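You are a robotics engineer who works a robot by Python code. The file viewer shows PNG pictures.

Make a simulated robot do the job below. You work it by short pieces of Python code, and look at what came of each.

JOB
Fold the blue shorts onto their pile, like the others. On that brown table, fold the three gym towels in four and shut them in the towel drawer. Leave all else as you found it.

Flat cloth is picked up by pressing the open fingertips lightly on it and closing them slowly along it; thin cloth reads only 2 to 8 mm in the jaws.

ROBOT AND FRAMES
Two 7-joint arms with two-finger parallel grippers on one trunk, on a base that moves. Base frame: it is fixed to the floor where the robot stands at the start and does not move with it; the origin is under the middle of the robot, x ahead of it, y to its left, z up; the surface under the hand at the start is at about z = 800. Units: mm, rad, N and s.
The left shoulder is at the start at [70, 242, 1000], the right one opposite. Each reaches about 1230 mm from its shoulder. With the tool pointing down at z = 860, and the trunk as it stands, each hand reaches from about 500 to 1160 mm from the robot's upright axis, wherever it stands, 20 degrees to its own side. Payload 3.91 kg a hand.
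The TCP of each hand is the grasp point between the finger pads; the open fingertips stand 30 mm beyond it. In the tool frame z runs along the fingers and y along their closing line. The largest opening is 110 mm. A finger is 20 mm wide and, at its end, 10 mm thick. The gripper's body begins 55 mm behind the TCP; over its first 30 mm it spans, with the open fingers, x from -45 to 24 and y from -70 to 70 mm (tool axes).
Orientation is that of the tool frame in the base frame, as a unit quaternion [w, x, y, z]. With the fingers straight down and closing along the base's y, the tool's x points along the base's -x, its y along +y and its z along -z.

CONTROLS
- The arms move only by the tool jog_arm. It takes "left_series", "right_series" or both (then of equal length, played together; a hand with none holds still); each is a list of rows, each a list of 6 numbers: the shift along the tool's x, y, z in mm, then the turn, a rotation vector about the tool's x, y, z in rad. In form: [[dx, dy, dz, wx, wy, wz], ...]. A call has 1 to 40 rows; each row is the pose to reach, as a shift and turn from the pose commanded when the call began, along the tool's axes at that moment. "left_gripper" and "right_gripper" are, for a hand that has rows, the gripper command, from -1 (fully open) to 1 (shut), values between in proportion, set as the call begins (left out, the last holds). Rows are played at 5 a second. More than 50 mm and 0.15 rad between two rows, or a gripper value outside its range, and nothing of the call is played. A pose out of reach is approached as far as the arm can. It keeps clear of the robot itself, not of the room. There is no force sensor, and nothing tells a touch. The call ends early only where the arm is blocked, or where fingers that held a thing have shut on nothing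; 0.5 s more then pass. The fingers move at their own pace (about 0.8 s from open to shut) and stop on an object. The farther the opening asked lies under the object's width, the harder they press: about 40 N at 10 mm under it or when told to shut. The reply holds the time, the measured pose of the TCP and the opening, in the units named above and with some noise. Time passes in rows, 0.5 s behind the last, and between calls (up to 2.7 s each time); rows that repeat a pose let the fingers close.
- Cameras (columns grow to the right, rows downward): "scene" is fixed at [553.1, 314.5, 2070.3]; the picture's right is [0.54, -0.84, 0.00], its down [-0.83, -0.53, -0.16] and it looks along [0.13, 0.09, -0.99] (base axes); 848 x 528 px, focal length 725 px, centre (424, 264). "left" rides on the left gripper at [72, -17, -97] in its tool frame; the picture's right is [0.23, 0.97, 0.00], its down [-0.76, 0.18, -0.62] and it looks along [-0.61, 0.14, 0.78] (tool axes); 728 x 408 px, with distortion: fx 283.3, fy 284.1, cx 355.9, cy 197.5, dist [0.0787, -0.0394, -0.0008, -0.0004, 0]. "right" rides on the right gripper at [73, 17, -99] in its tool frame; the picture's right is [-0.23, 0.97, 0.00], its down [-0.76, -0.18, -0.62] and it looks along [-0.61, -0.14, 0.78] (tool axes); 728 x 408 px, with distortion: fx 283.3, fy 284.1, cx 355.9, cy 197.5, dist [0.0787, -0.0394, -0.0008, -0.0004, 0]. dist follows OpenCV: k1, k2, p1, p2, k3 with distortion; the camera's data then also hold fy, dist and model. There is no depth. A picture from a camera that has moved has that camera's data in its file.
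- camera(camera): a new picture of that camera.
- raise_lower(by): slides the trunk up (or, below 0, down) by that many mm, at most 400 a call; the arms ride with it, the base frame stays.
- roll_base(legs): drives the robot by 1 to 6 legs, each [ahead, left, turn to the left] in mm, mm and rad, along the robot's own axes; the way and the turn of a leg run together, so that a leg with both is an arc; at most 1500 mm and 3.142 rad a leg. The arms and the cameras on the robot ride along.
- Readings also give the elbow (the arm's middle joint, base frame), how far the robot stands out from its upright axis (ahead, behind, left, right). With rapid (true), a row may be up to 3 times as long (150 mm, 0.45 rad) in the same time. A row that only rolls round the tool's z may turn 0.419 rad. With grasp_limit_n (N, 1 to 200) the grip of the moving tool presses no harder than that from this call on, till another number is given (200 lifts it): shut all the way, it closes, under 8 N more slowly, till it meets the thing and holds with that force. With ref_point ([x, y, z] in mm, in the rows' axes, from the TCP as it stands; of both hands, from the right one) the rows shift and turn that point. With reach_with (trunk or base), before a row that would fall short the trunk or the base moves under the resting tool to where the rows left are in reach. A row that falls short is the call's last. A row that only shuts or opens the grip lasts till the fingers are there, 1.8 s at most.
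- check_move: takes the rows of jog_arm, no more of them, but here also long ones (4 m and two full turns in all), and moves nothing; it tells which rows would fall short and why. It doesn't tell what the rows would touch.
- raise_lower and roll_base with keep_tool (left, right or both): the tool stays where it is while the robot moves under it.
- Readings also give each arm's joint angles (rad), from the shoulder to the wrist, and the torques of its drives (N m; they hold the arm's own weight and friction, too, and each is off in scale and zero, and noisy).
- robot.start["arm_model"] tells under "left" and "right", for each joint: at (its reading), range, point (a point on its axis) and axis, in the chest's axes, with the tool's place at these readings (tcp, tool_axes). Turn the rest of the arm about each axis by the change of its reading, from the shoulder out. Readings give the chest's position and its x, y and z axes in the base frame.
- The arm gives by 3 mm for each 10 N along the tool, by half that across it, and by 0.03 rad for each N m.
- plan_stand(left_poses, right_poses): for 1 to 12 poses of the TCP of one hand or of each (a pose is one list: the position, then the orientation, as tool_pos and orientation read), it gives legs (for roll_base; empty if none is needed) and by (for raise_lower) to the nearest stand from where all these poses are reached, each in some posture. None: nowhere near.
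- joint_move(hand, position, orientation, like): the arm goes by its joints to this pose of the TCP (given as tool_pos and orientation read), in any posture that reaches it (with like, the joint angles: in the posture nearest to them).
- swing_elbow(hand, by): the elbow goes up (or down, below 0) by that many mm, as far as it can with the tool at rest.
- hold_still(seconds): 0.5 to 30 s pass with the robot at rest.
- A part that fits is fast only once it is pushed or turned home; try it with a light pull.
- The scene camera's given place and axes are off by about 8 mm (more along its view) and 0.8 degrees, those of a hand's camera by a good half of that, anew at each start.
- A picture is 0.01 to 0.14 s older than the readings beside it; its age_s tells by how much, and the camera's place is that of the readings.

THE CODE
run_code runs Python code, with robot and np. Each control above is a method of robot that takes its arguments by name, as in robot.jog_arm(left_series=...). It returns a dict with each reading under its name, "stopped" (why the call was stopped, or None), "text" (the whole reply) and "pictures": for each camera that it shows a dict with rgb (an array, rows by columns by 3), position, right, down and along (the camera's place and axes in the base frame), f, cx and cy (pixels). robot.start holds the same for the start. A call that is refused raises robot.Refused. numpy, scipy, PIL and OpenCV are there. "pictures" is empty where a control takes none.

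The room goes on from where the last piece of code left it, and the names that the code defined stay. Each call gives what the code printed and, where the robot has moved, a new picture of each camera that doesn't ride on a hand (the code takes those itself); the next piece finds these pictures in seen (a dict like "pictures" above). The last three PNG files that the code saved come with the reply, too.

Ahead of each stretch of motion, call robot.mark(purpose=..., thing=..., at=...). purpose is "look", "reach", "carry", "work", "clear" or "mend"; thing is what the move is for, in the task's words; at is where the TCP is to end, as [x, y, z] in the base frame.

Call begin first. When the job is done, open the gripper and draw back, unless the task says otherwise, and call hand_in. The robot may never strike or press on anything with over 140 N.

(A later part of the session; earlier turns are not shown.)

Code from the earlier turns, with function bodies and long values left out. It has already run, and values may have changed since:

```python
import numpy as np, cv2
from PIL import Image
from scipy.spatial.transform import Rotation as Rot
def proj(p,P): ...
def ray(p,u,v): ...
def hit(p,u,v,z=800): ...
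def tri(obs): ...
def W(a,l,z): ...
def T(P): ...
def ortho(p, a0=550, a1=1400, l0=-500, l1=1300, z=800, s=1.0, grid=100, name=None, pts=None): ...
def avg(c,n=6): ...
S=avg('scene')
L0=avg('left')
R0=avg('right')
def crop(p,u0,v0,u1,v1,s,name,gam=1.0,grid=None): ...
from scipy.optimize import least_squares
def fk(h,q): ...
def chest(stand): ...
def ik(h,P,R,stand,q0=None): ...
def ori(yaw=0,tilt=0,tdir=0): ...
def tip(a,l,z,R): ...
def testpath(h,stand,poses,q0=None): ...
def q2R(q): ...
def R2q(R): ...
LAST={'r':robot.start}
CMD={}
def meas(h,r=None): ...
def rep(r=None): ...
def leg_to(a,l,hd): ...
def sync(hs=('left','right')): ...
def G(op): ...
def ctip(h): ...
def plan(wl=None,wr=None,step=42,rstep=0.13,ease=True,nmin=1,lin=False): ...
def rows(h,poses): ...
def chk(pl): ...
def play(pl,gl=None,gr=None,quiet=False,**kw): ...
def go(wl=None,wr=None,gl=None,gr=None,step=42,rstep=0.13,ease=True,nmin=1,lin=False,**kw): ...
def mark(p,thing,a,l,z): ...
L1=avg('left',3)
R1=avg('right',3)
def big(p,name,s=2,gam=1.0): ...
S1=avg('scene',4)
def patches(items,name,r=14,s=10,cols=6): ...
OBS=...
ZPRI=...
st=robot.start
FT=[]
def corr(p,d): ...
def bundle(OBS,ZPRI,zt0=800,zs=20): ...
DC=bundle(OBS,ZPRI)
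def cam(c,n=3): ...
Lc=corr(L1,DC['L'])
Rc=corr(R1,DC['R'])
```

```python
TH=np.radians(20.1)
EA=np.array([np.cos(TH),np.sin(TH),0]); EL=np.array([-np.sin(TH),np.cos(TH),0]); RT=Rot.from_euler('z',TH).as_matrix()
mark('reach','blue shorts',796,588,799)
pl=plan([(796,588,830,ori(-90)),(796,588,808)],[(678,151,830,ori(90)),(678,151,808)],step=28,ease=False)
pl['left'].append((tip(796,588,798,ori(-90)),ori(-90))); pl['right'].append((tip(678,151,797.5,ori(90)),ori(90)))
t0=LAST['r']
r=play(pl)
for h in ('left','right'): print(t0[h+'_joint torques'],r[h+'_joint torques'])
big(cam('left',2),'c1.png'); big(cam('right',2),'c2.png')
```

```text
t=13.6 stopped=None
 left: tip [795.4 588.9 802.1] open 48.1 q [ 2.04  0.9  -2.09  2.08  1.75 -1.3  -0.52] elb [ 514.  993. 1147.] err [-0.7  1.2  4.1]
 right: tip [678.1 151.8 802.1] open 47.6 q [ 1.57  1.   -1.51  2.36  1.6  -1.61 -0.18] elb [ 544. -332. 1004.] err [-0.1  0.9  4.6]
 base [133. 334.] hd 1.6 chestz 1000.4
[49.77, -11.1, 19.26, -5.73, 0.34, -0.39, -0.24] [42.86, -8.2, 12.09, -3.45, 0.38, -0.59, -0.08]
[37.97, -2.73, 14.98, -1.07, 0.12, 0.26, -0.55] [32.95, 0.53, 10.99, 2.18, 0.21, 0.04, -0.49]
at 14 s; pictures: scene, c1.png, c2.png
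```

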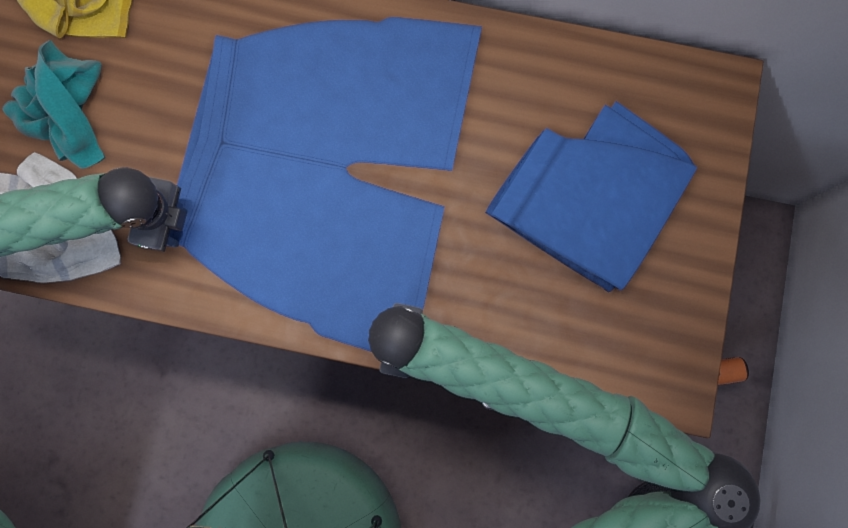

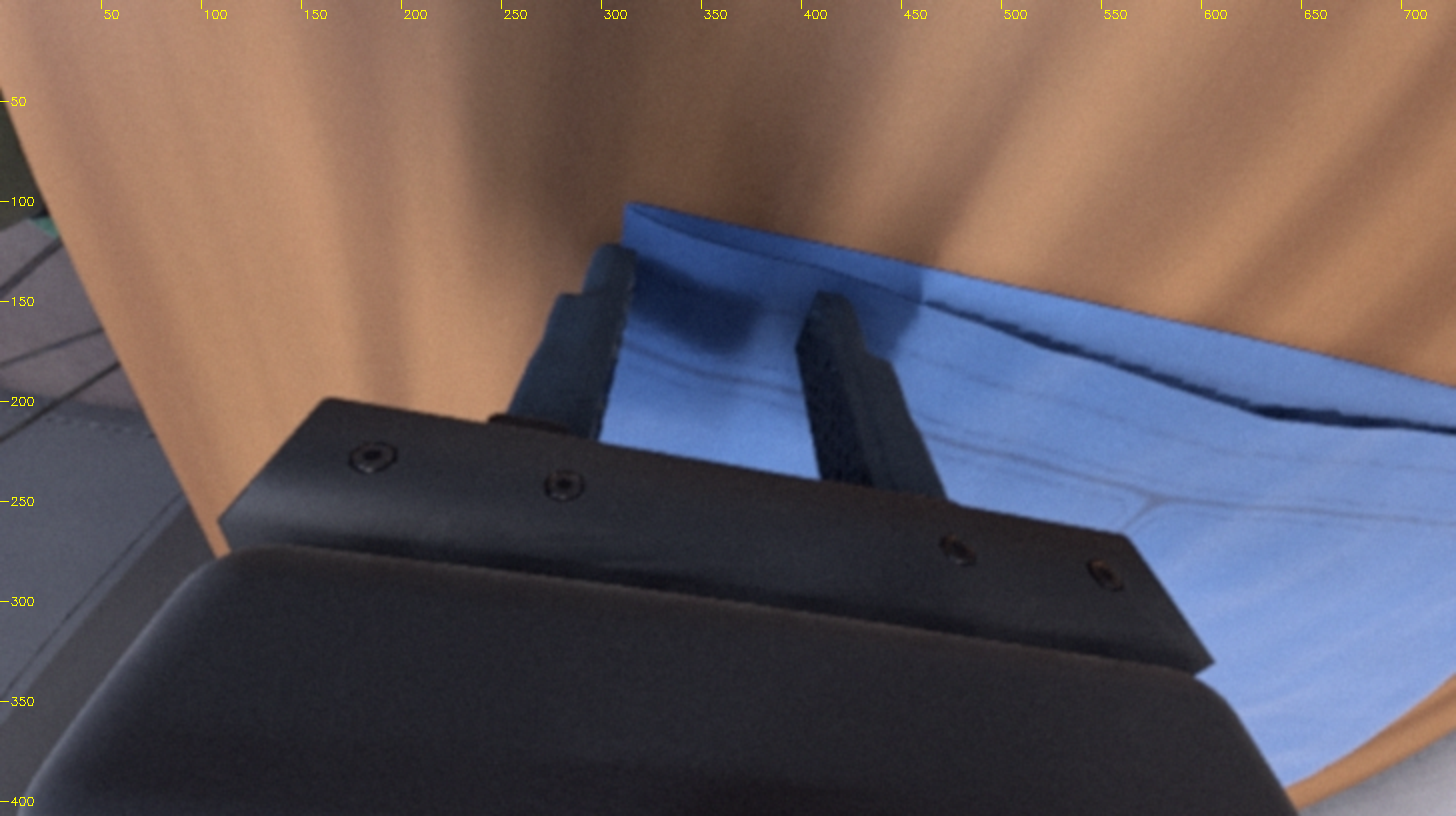

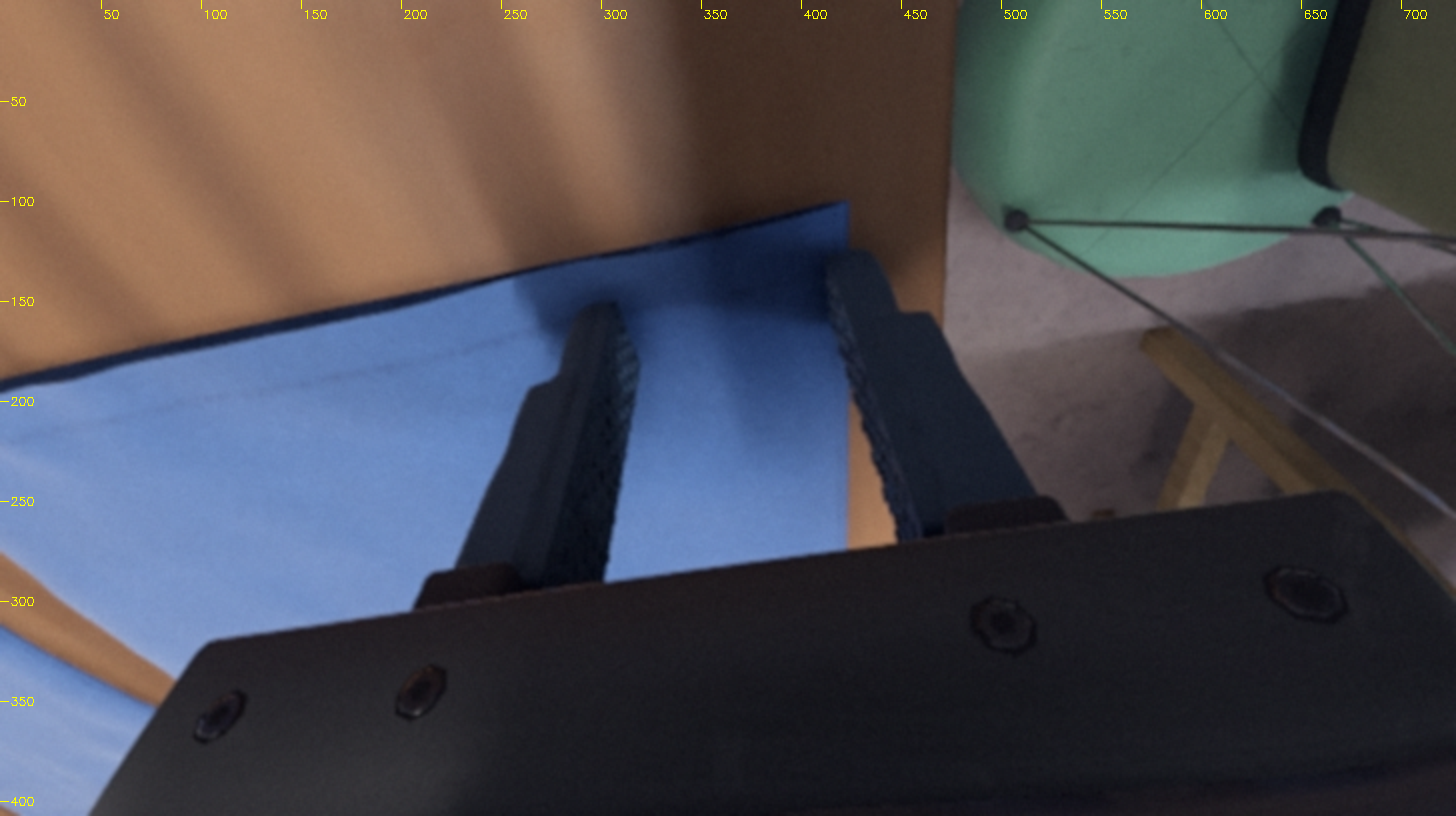

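```python
def grip(gl=None,gr=None,n=1,**kw):
    pl={h:[CMD[h]]*n for h,g in (('left',gl),('right',gr)) if g is not None}
    return play(pl,gl,gr,**kw)
mark('work','blue shorts',796,588,799)
r=grip(0,0,grasp_limit_n=30)
big(cam('left',2),'c1.png'); big(cam('right',2),'c2.png')
```

```text
t=15.7 stopped=None
 left: tip [795.8 588.3 802.3] open 5.2 q [ 2.04  0.9  -2.09  2.08  1.74 -1.31 -0.52] elb [ 516.  991. 1147.] err [-0.5  0.3  4.3]
 right: tip [678.6 151.9 802.3] open 5.2 q [ 1.57  1.   -1.51  2.36  1.61 -1.61 -0.18] elb [ 543. -332. 1003.] err [0.5 0.9 4.8]
 base [133. 334.] hd 1.6 chestz 1000.1
at 16 s; pictures: scene, c1.png, c2.png
```

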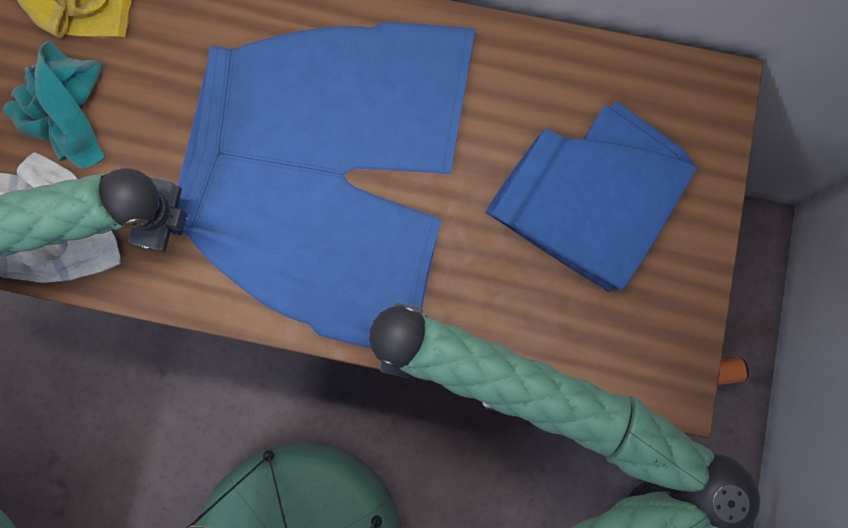

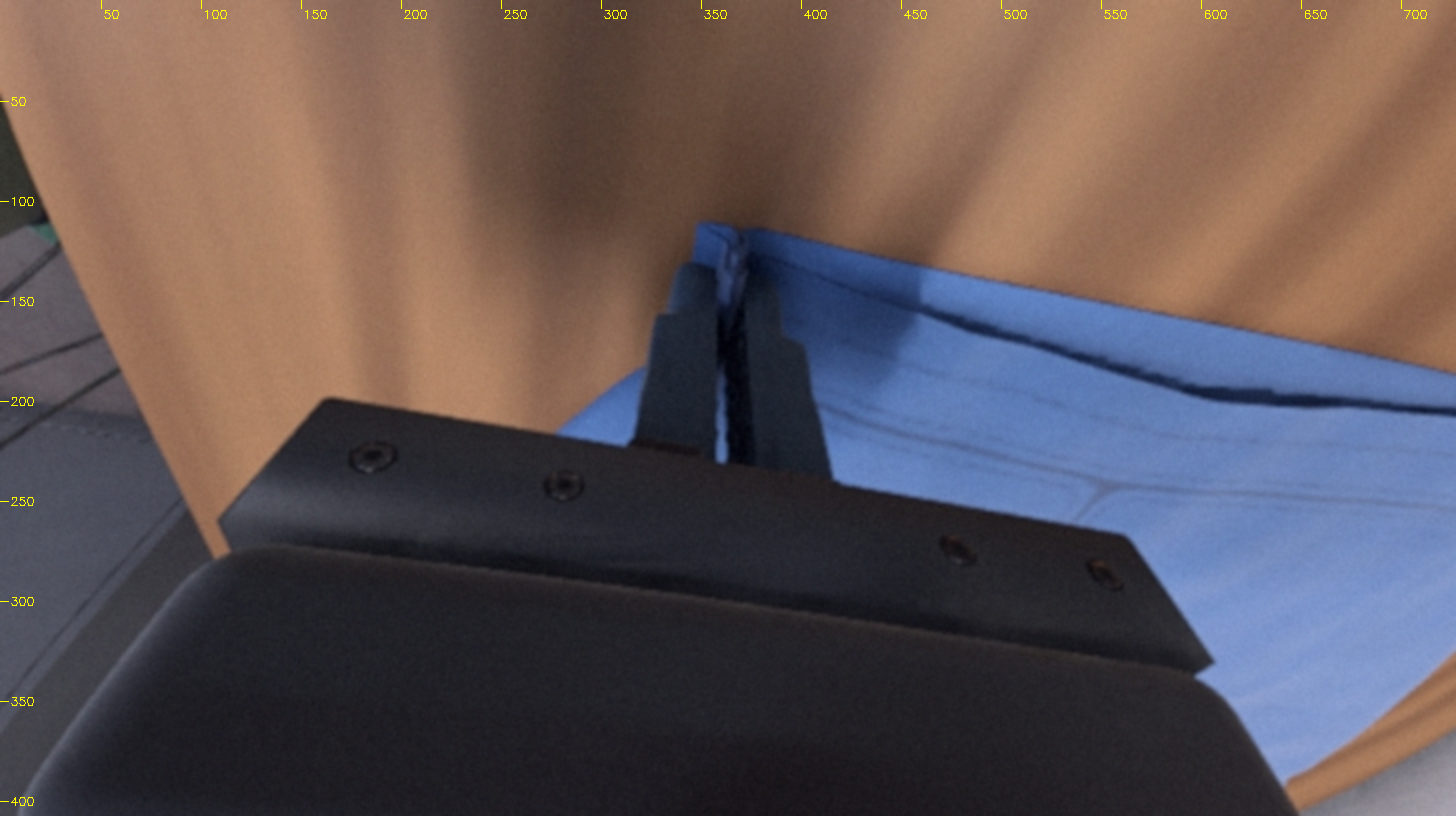

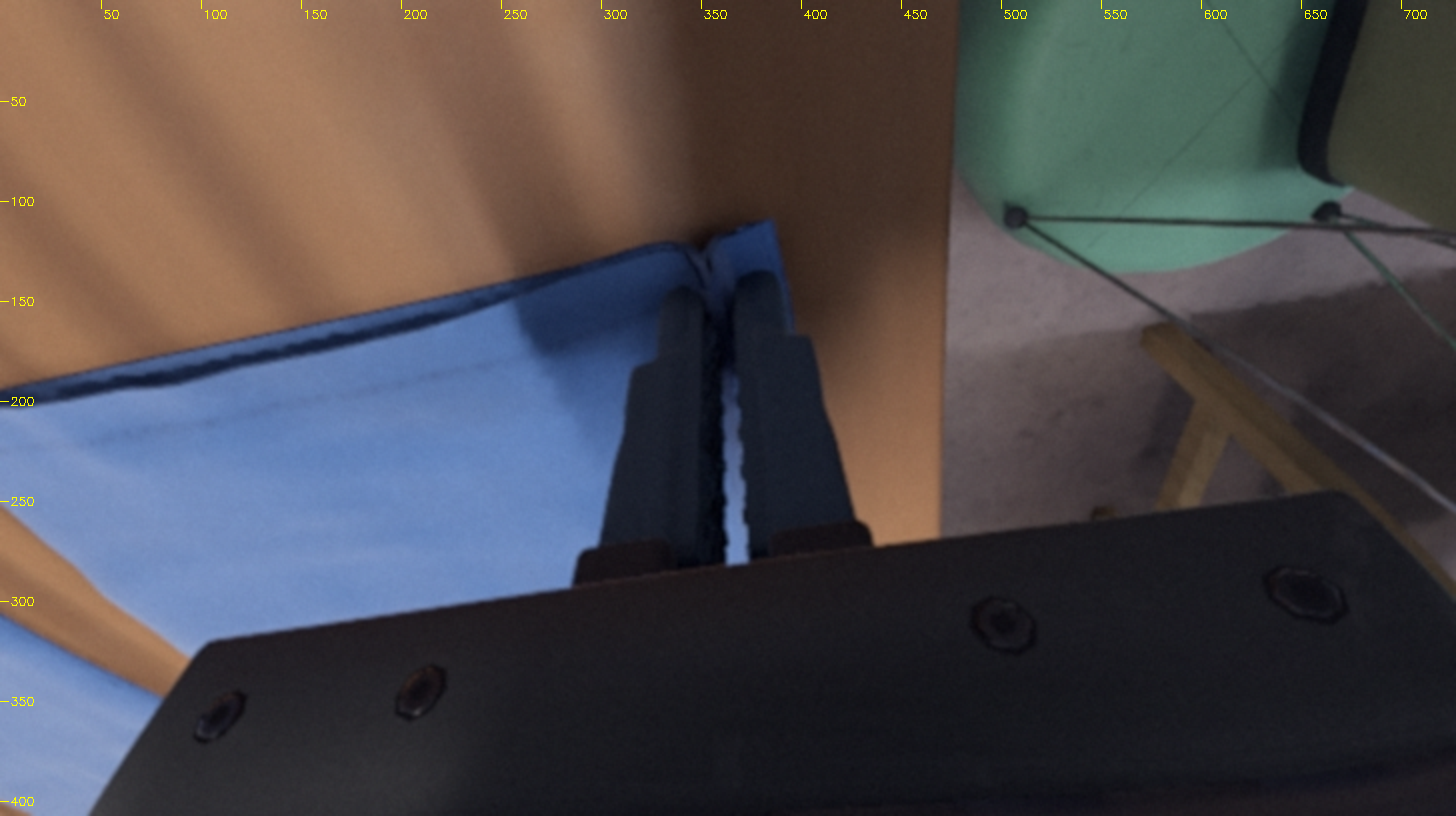

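```python
mark('work','blue shorts',707,588,868)
pl=plan([(775,588,828),(707,588,868)],[(662,151,848),(606,151,925)],step=28)
chk(pl); play(pl)
S2=cam('scene'); ortho(S2,550,1350,-100,800,z=802,s=1.5,grid=50,name='c1.png')
```

```text
every row is in reach
t=17.6 stopped=None
 left: tip [705.9 589.4 869.2] open 5.2 q [ 2.17  1.   -2.06  2.26  1.83 -1.4  -0.43] elb [ 458. 1023. 1169.] err [-1.2  1.3  1.2]
 right: tip [605.4 152.5 925.9] open 5.2 q [ 1.76  1.01 -1.37  2.46  1.91 -1.71 -0.07] elb [ 531. -337. 1066.] err [-0.5  1.5  0.9]
 base [133. 334.] hd 1.6 chestz 999.9
at 18 s; pictures: scene, c1.png
```

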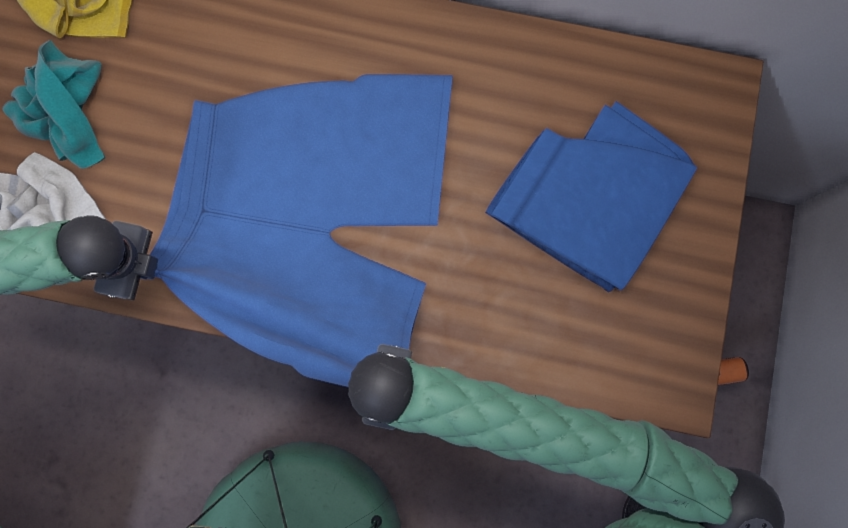

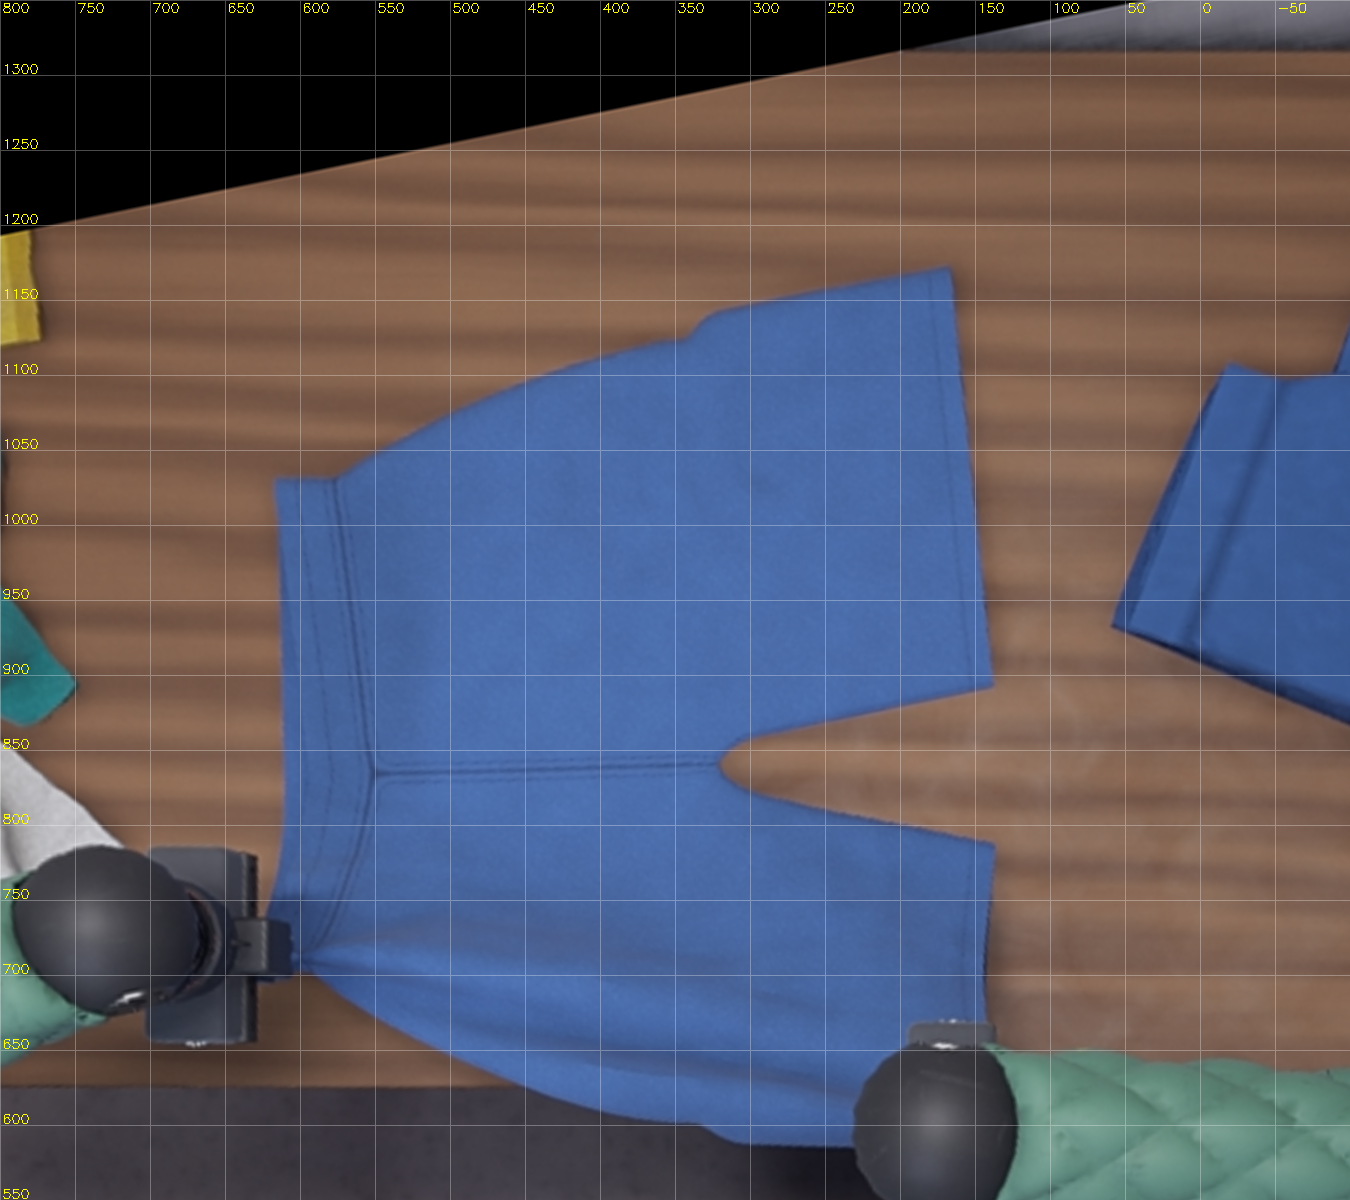

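```python
big(cam('left',2),'c1.png',gam=0.8); big(cam('right',2),'c2.png',gam=0.8)
```

```text
at 18 s; pictures: c1.png, c2.png
```

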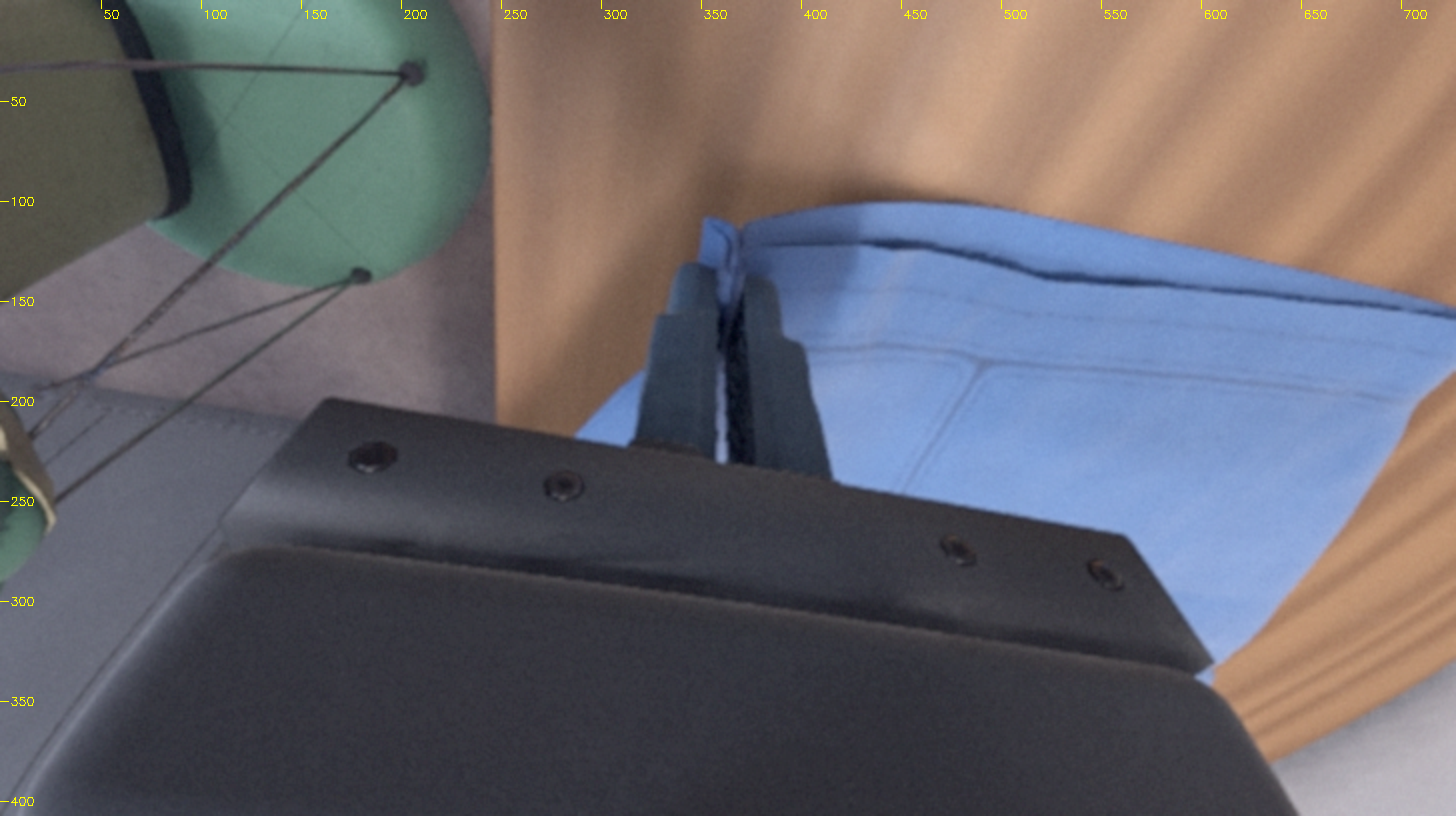

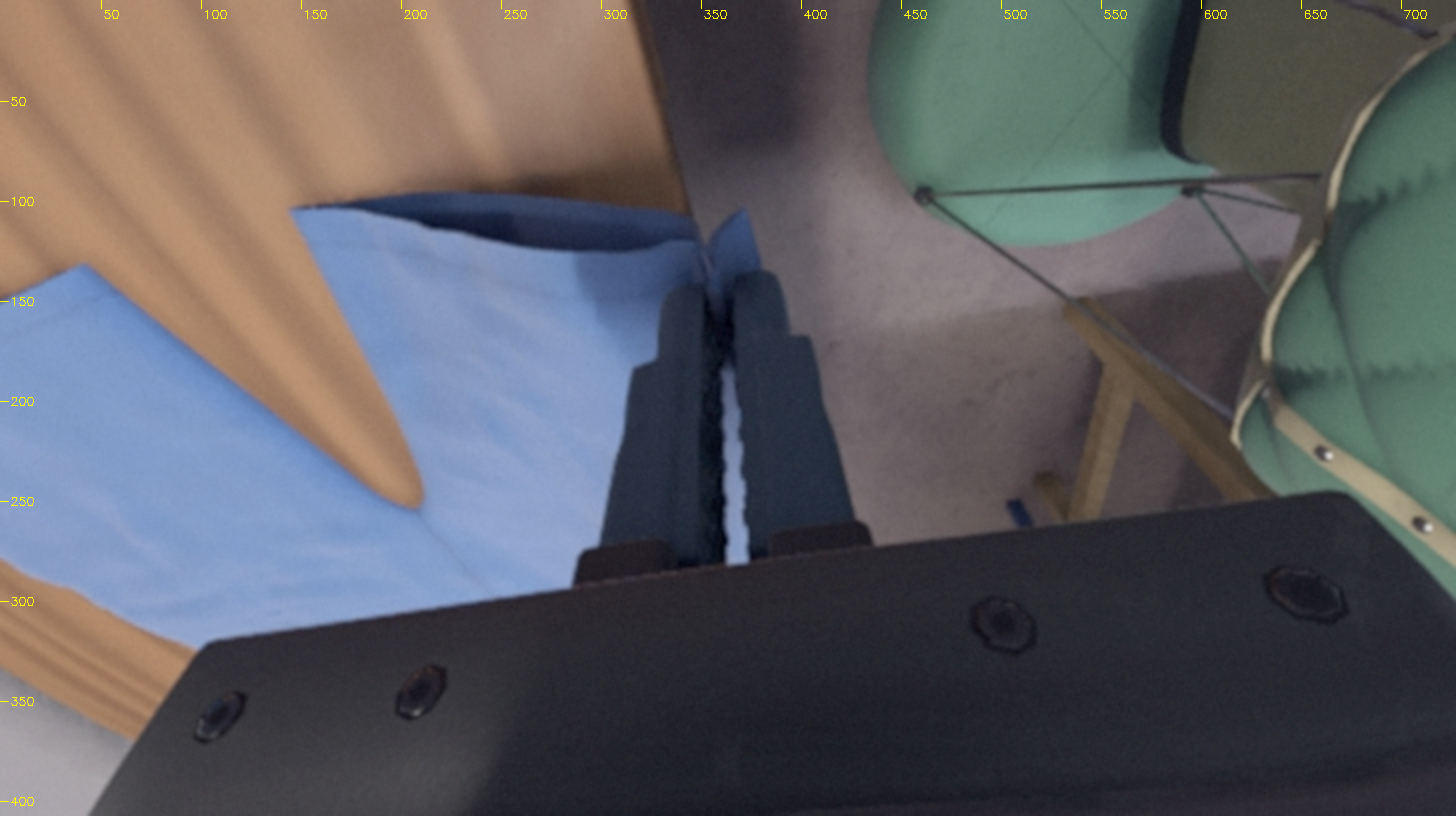

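```python
mark('work','blue shorts',935,592,880)
wl=[(742,588,902,ori(-90,3,180)),(788,589,923,ori(-90,8,180)),(840,590,929,ori(-90,15,180)),(893,591,914,ori(-90,22,180)),(930,592,885,ori(-90,28,180))]
wr=[(662,152,993,ori(90,3,180)),(745,156,1035,ori(90,8,180)),(845,161,1046,ori(90,14,180)),(950,167,1020,ori(90,20,180)),(1030,172,955,ori(90,25,180))]
pl=plan(wl,wr,step=38); chk(pl)
print([round(np.linalg.norm(a[0]-b[0])) for a,b in zip(pl['left'],pl['right'])])
play(pl)
S2=cam('scene'); crop(S2,120,30,520,330,4,'c3.png',0.8)
big(cam('left',2),'c1.png',gam=0.8); big(cam('right',2),'c2.png',gam=0.8)
```

```text
every row is in reach
[452, 453, 453, 452, 450, 449, 447, 445, 444, 443, 441, 440, 439, 438, 437]
t=21.6 stopped=None
 left: tip [929.2 593.9 886.2] open 5.2 q [ 1.97  0.63 -2.04  1.45  2.22 -1.77 -0.87] elb [ 615.  881. 1164.] err [-0.9  1.9  1.3]
 right: tip [1029.4  173.4  957.7] open 5.2 q [ 1.91  0.46 -1.87  1.13  2.17 -1.9  -0.88] elb [ 689. -102. 1157.] err [-0.7  1.4  2.8]
 base [133. 334.] hd 1.6 chestz 999.0
at 22 s; pictures: scene, c3.png, c1.png, c2.png
```

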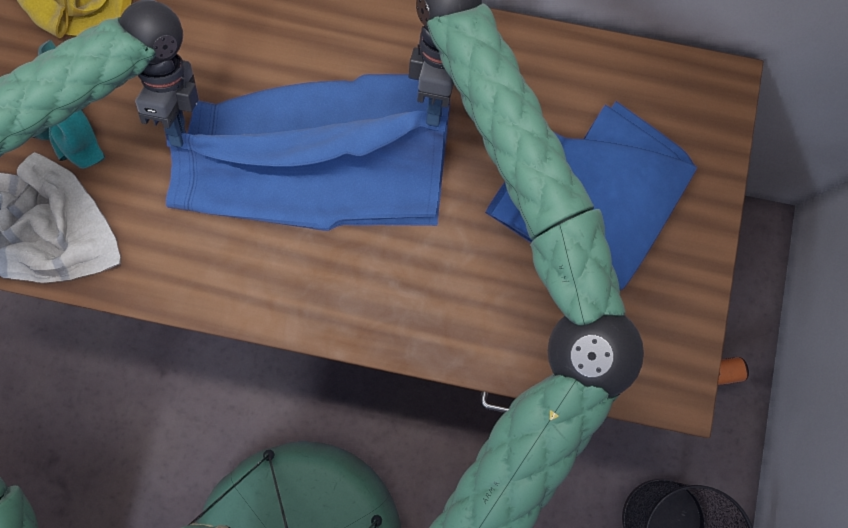

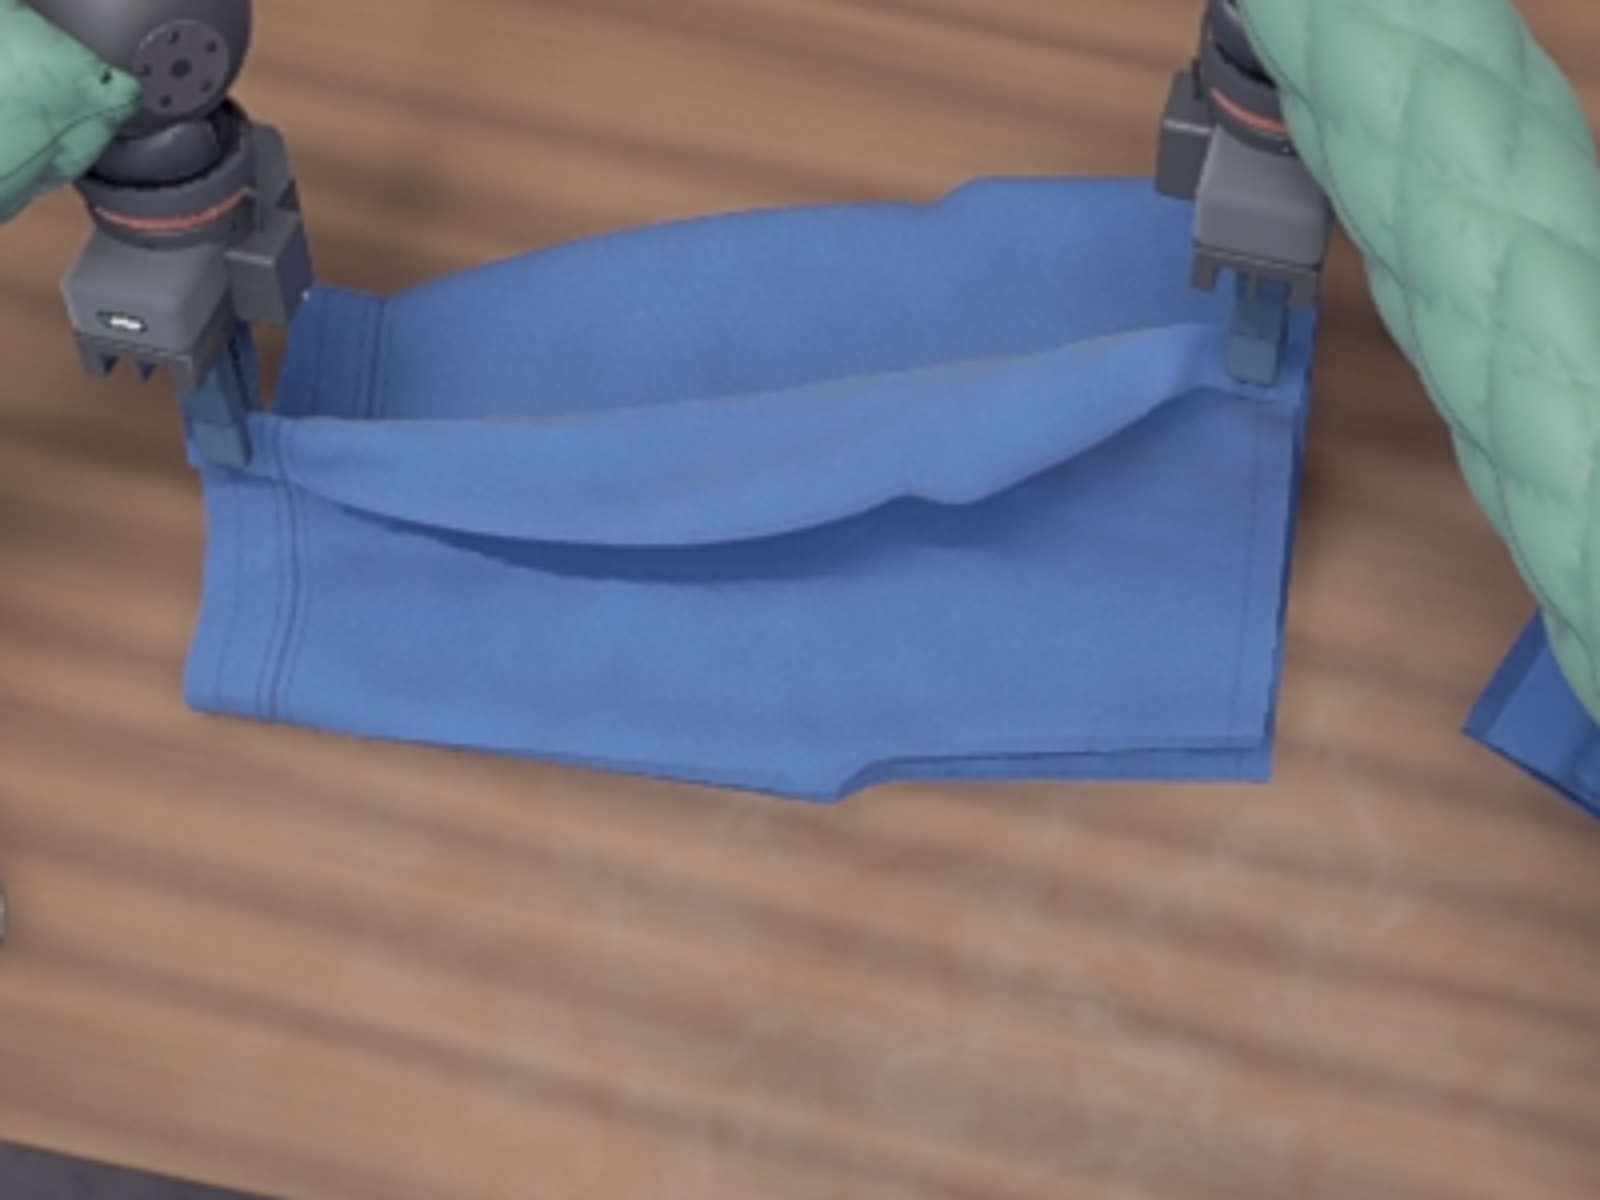

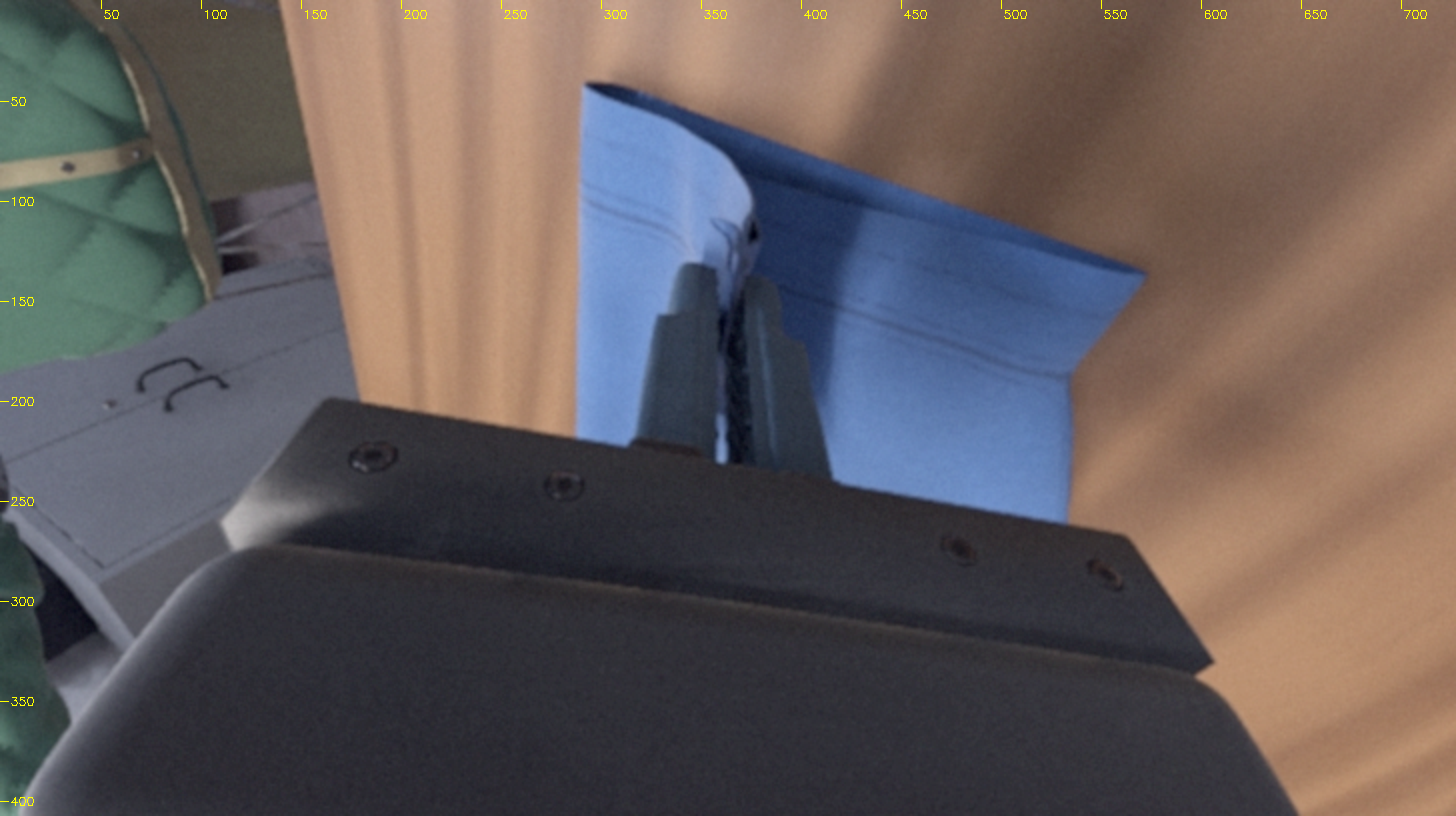

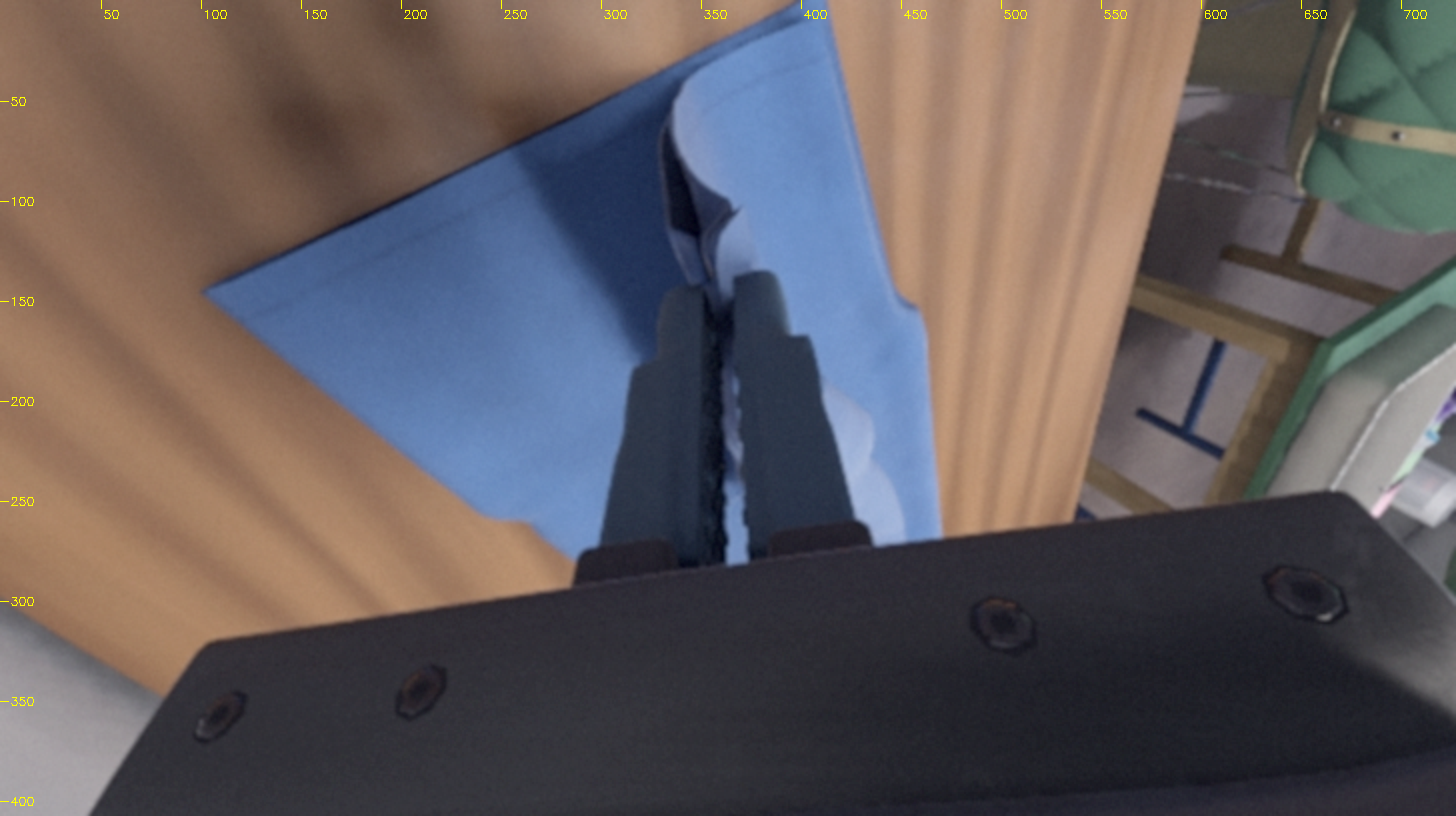

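```python
rep()
mark('work','blue shorts',976,594,817)
wl=[(958,593,852,ori(-90,33,180)),(974,594,819,ori(-90,36,180))]
wr=[(1085,176,880,ori(90,28,180)),(1112,179,818,ori(90,30,180))]
pl=plan(wl,wr,step=30); r=chk(pl)
if 'every row' in r['text']:
    play(pl)
    S2=cam('scene'); ortho(S2,750,1250,50,700,z=803,s=2,grid=50,name='c3.png')
    big(cam('left',2),'c1.png',gam=0.8); big(cam('right',2),'c2.png',gam=0.8)
```

```text
t=21.6 stopped=None
 left: tip [929.2 593.9 886.2] open 5.2 q [ 1.97  0.63 -2.04  1.45  2.22 -1.77 -0.87] elb [ 615.  881. 1164.] err [-0.9  1.9  1.3]
 right: tip [1029.4  173.4  957.7] open 5.2 q [ 1.91  0.46 -1.87  1.13  2.17 -1.9  -0.88] elb [ 689. -102. 1157.] err [-0.7  1.4  2.8]
 base [133. 334.] hd 1.6 chestz 999.0
every row is in reach
t=24.3 stopped=None
 left: tip [973.5 595.6 820.2] open 5.2 q [ 1.84  0.52 -2.05  1.23  2.25 -1.86 -0.98] elb [ 661.  832. 1114.] err [-0.6  1.7  1.2]
 right: tip [1112.5  179.9  821.5] open 5.2 q [ 1.7   0.26 -1.9   0.69  2.1  -1.94 -1.11] elb [ 740.    5. 1059.] err [0.4 0.9 3.5]
 base [133. 334.] hd 1.6 chestz 999.6
at 24 s; pictures: scene, c3.png, c1.png, c2.png
```

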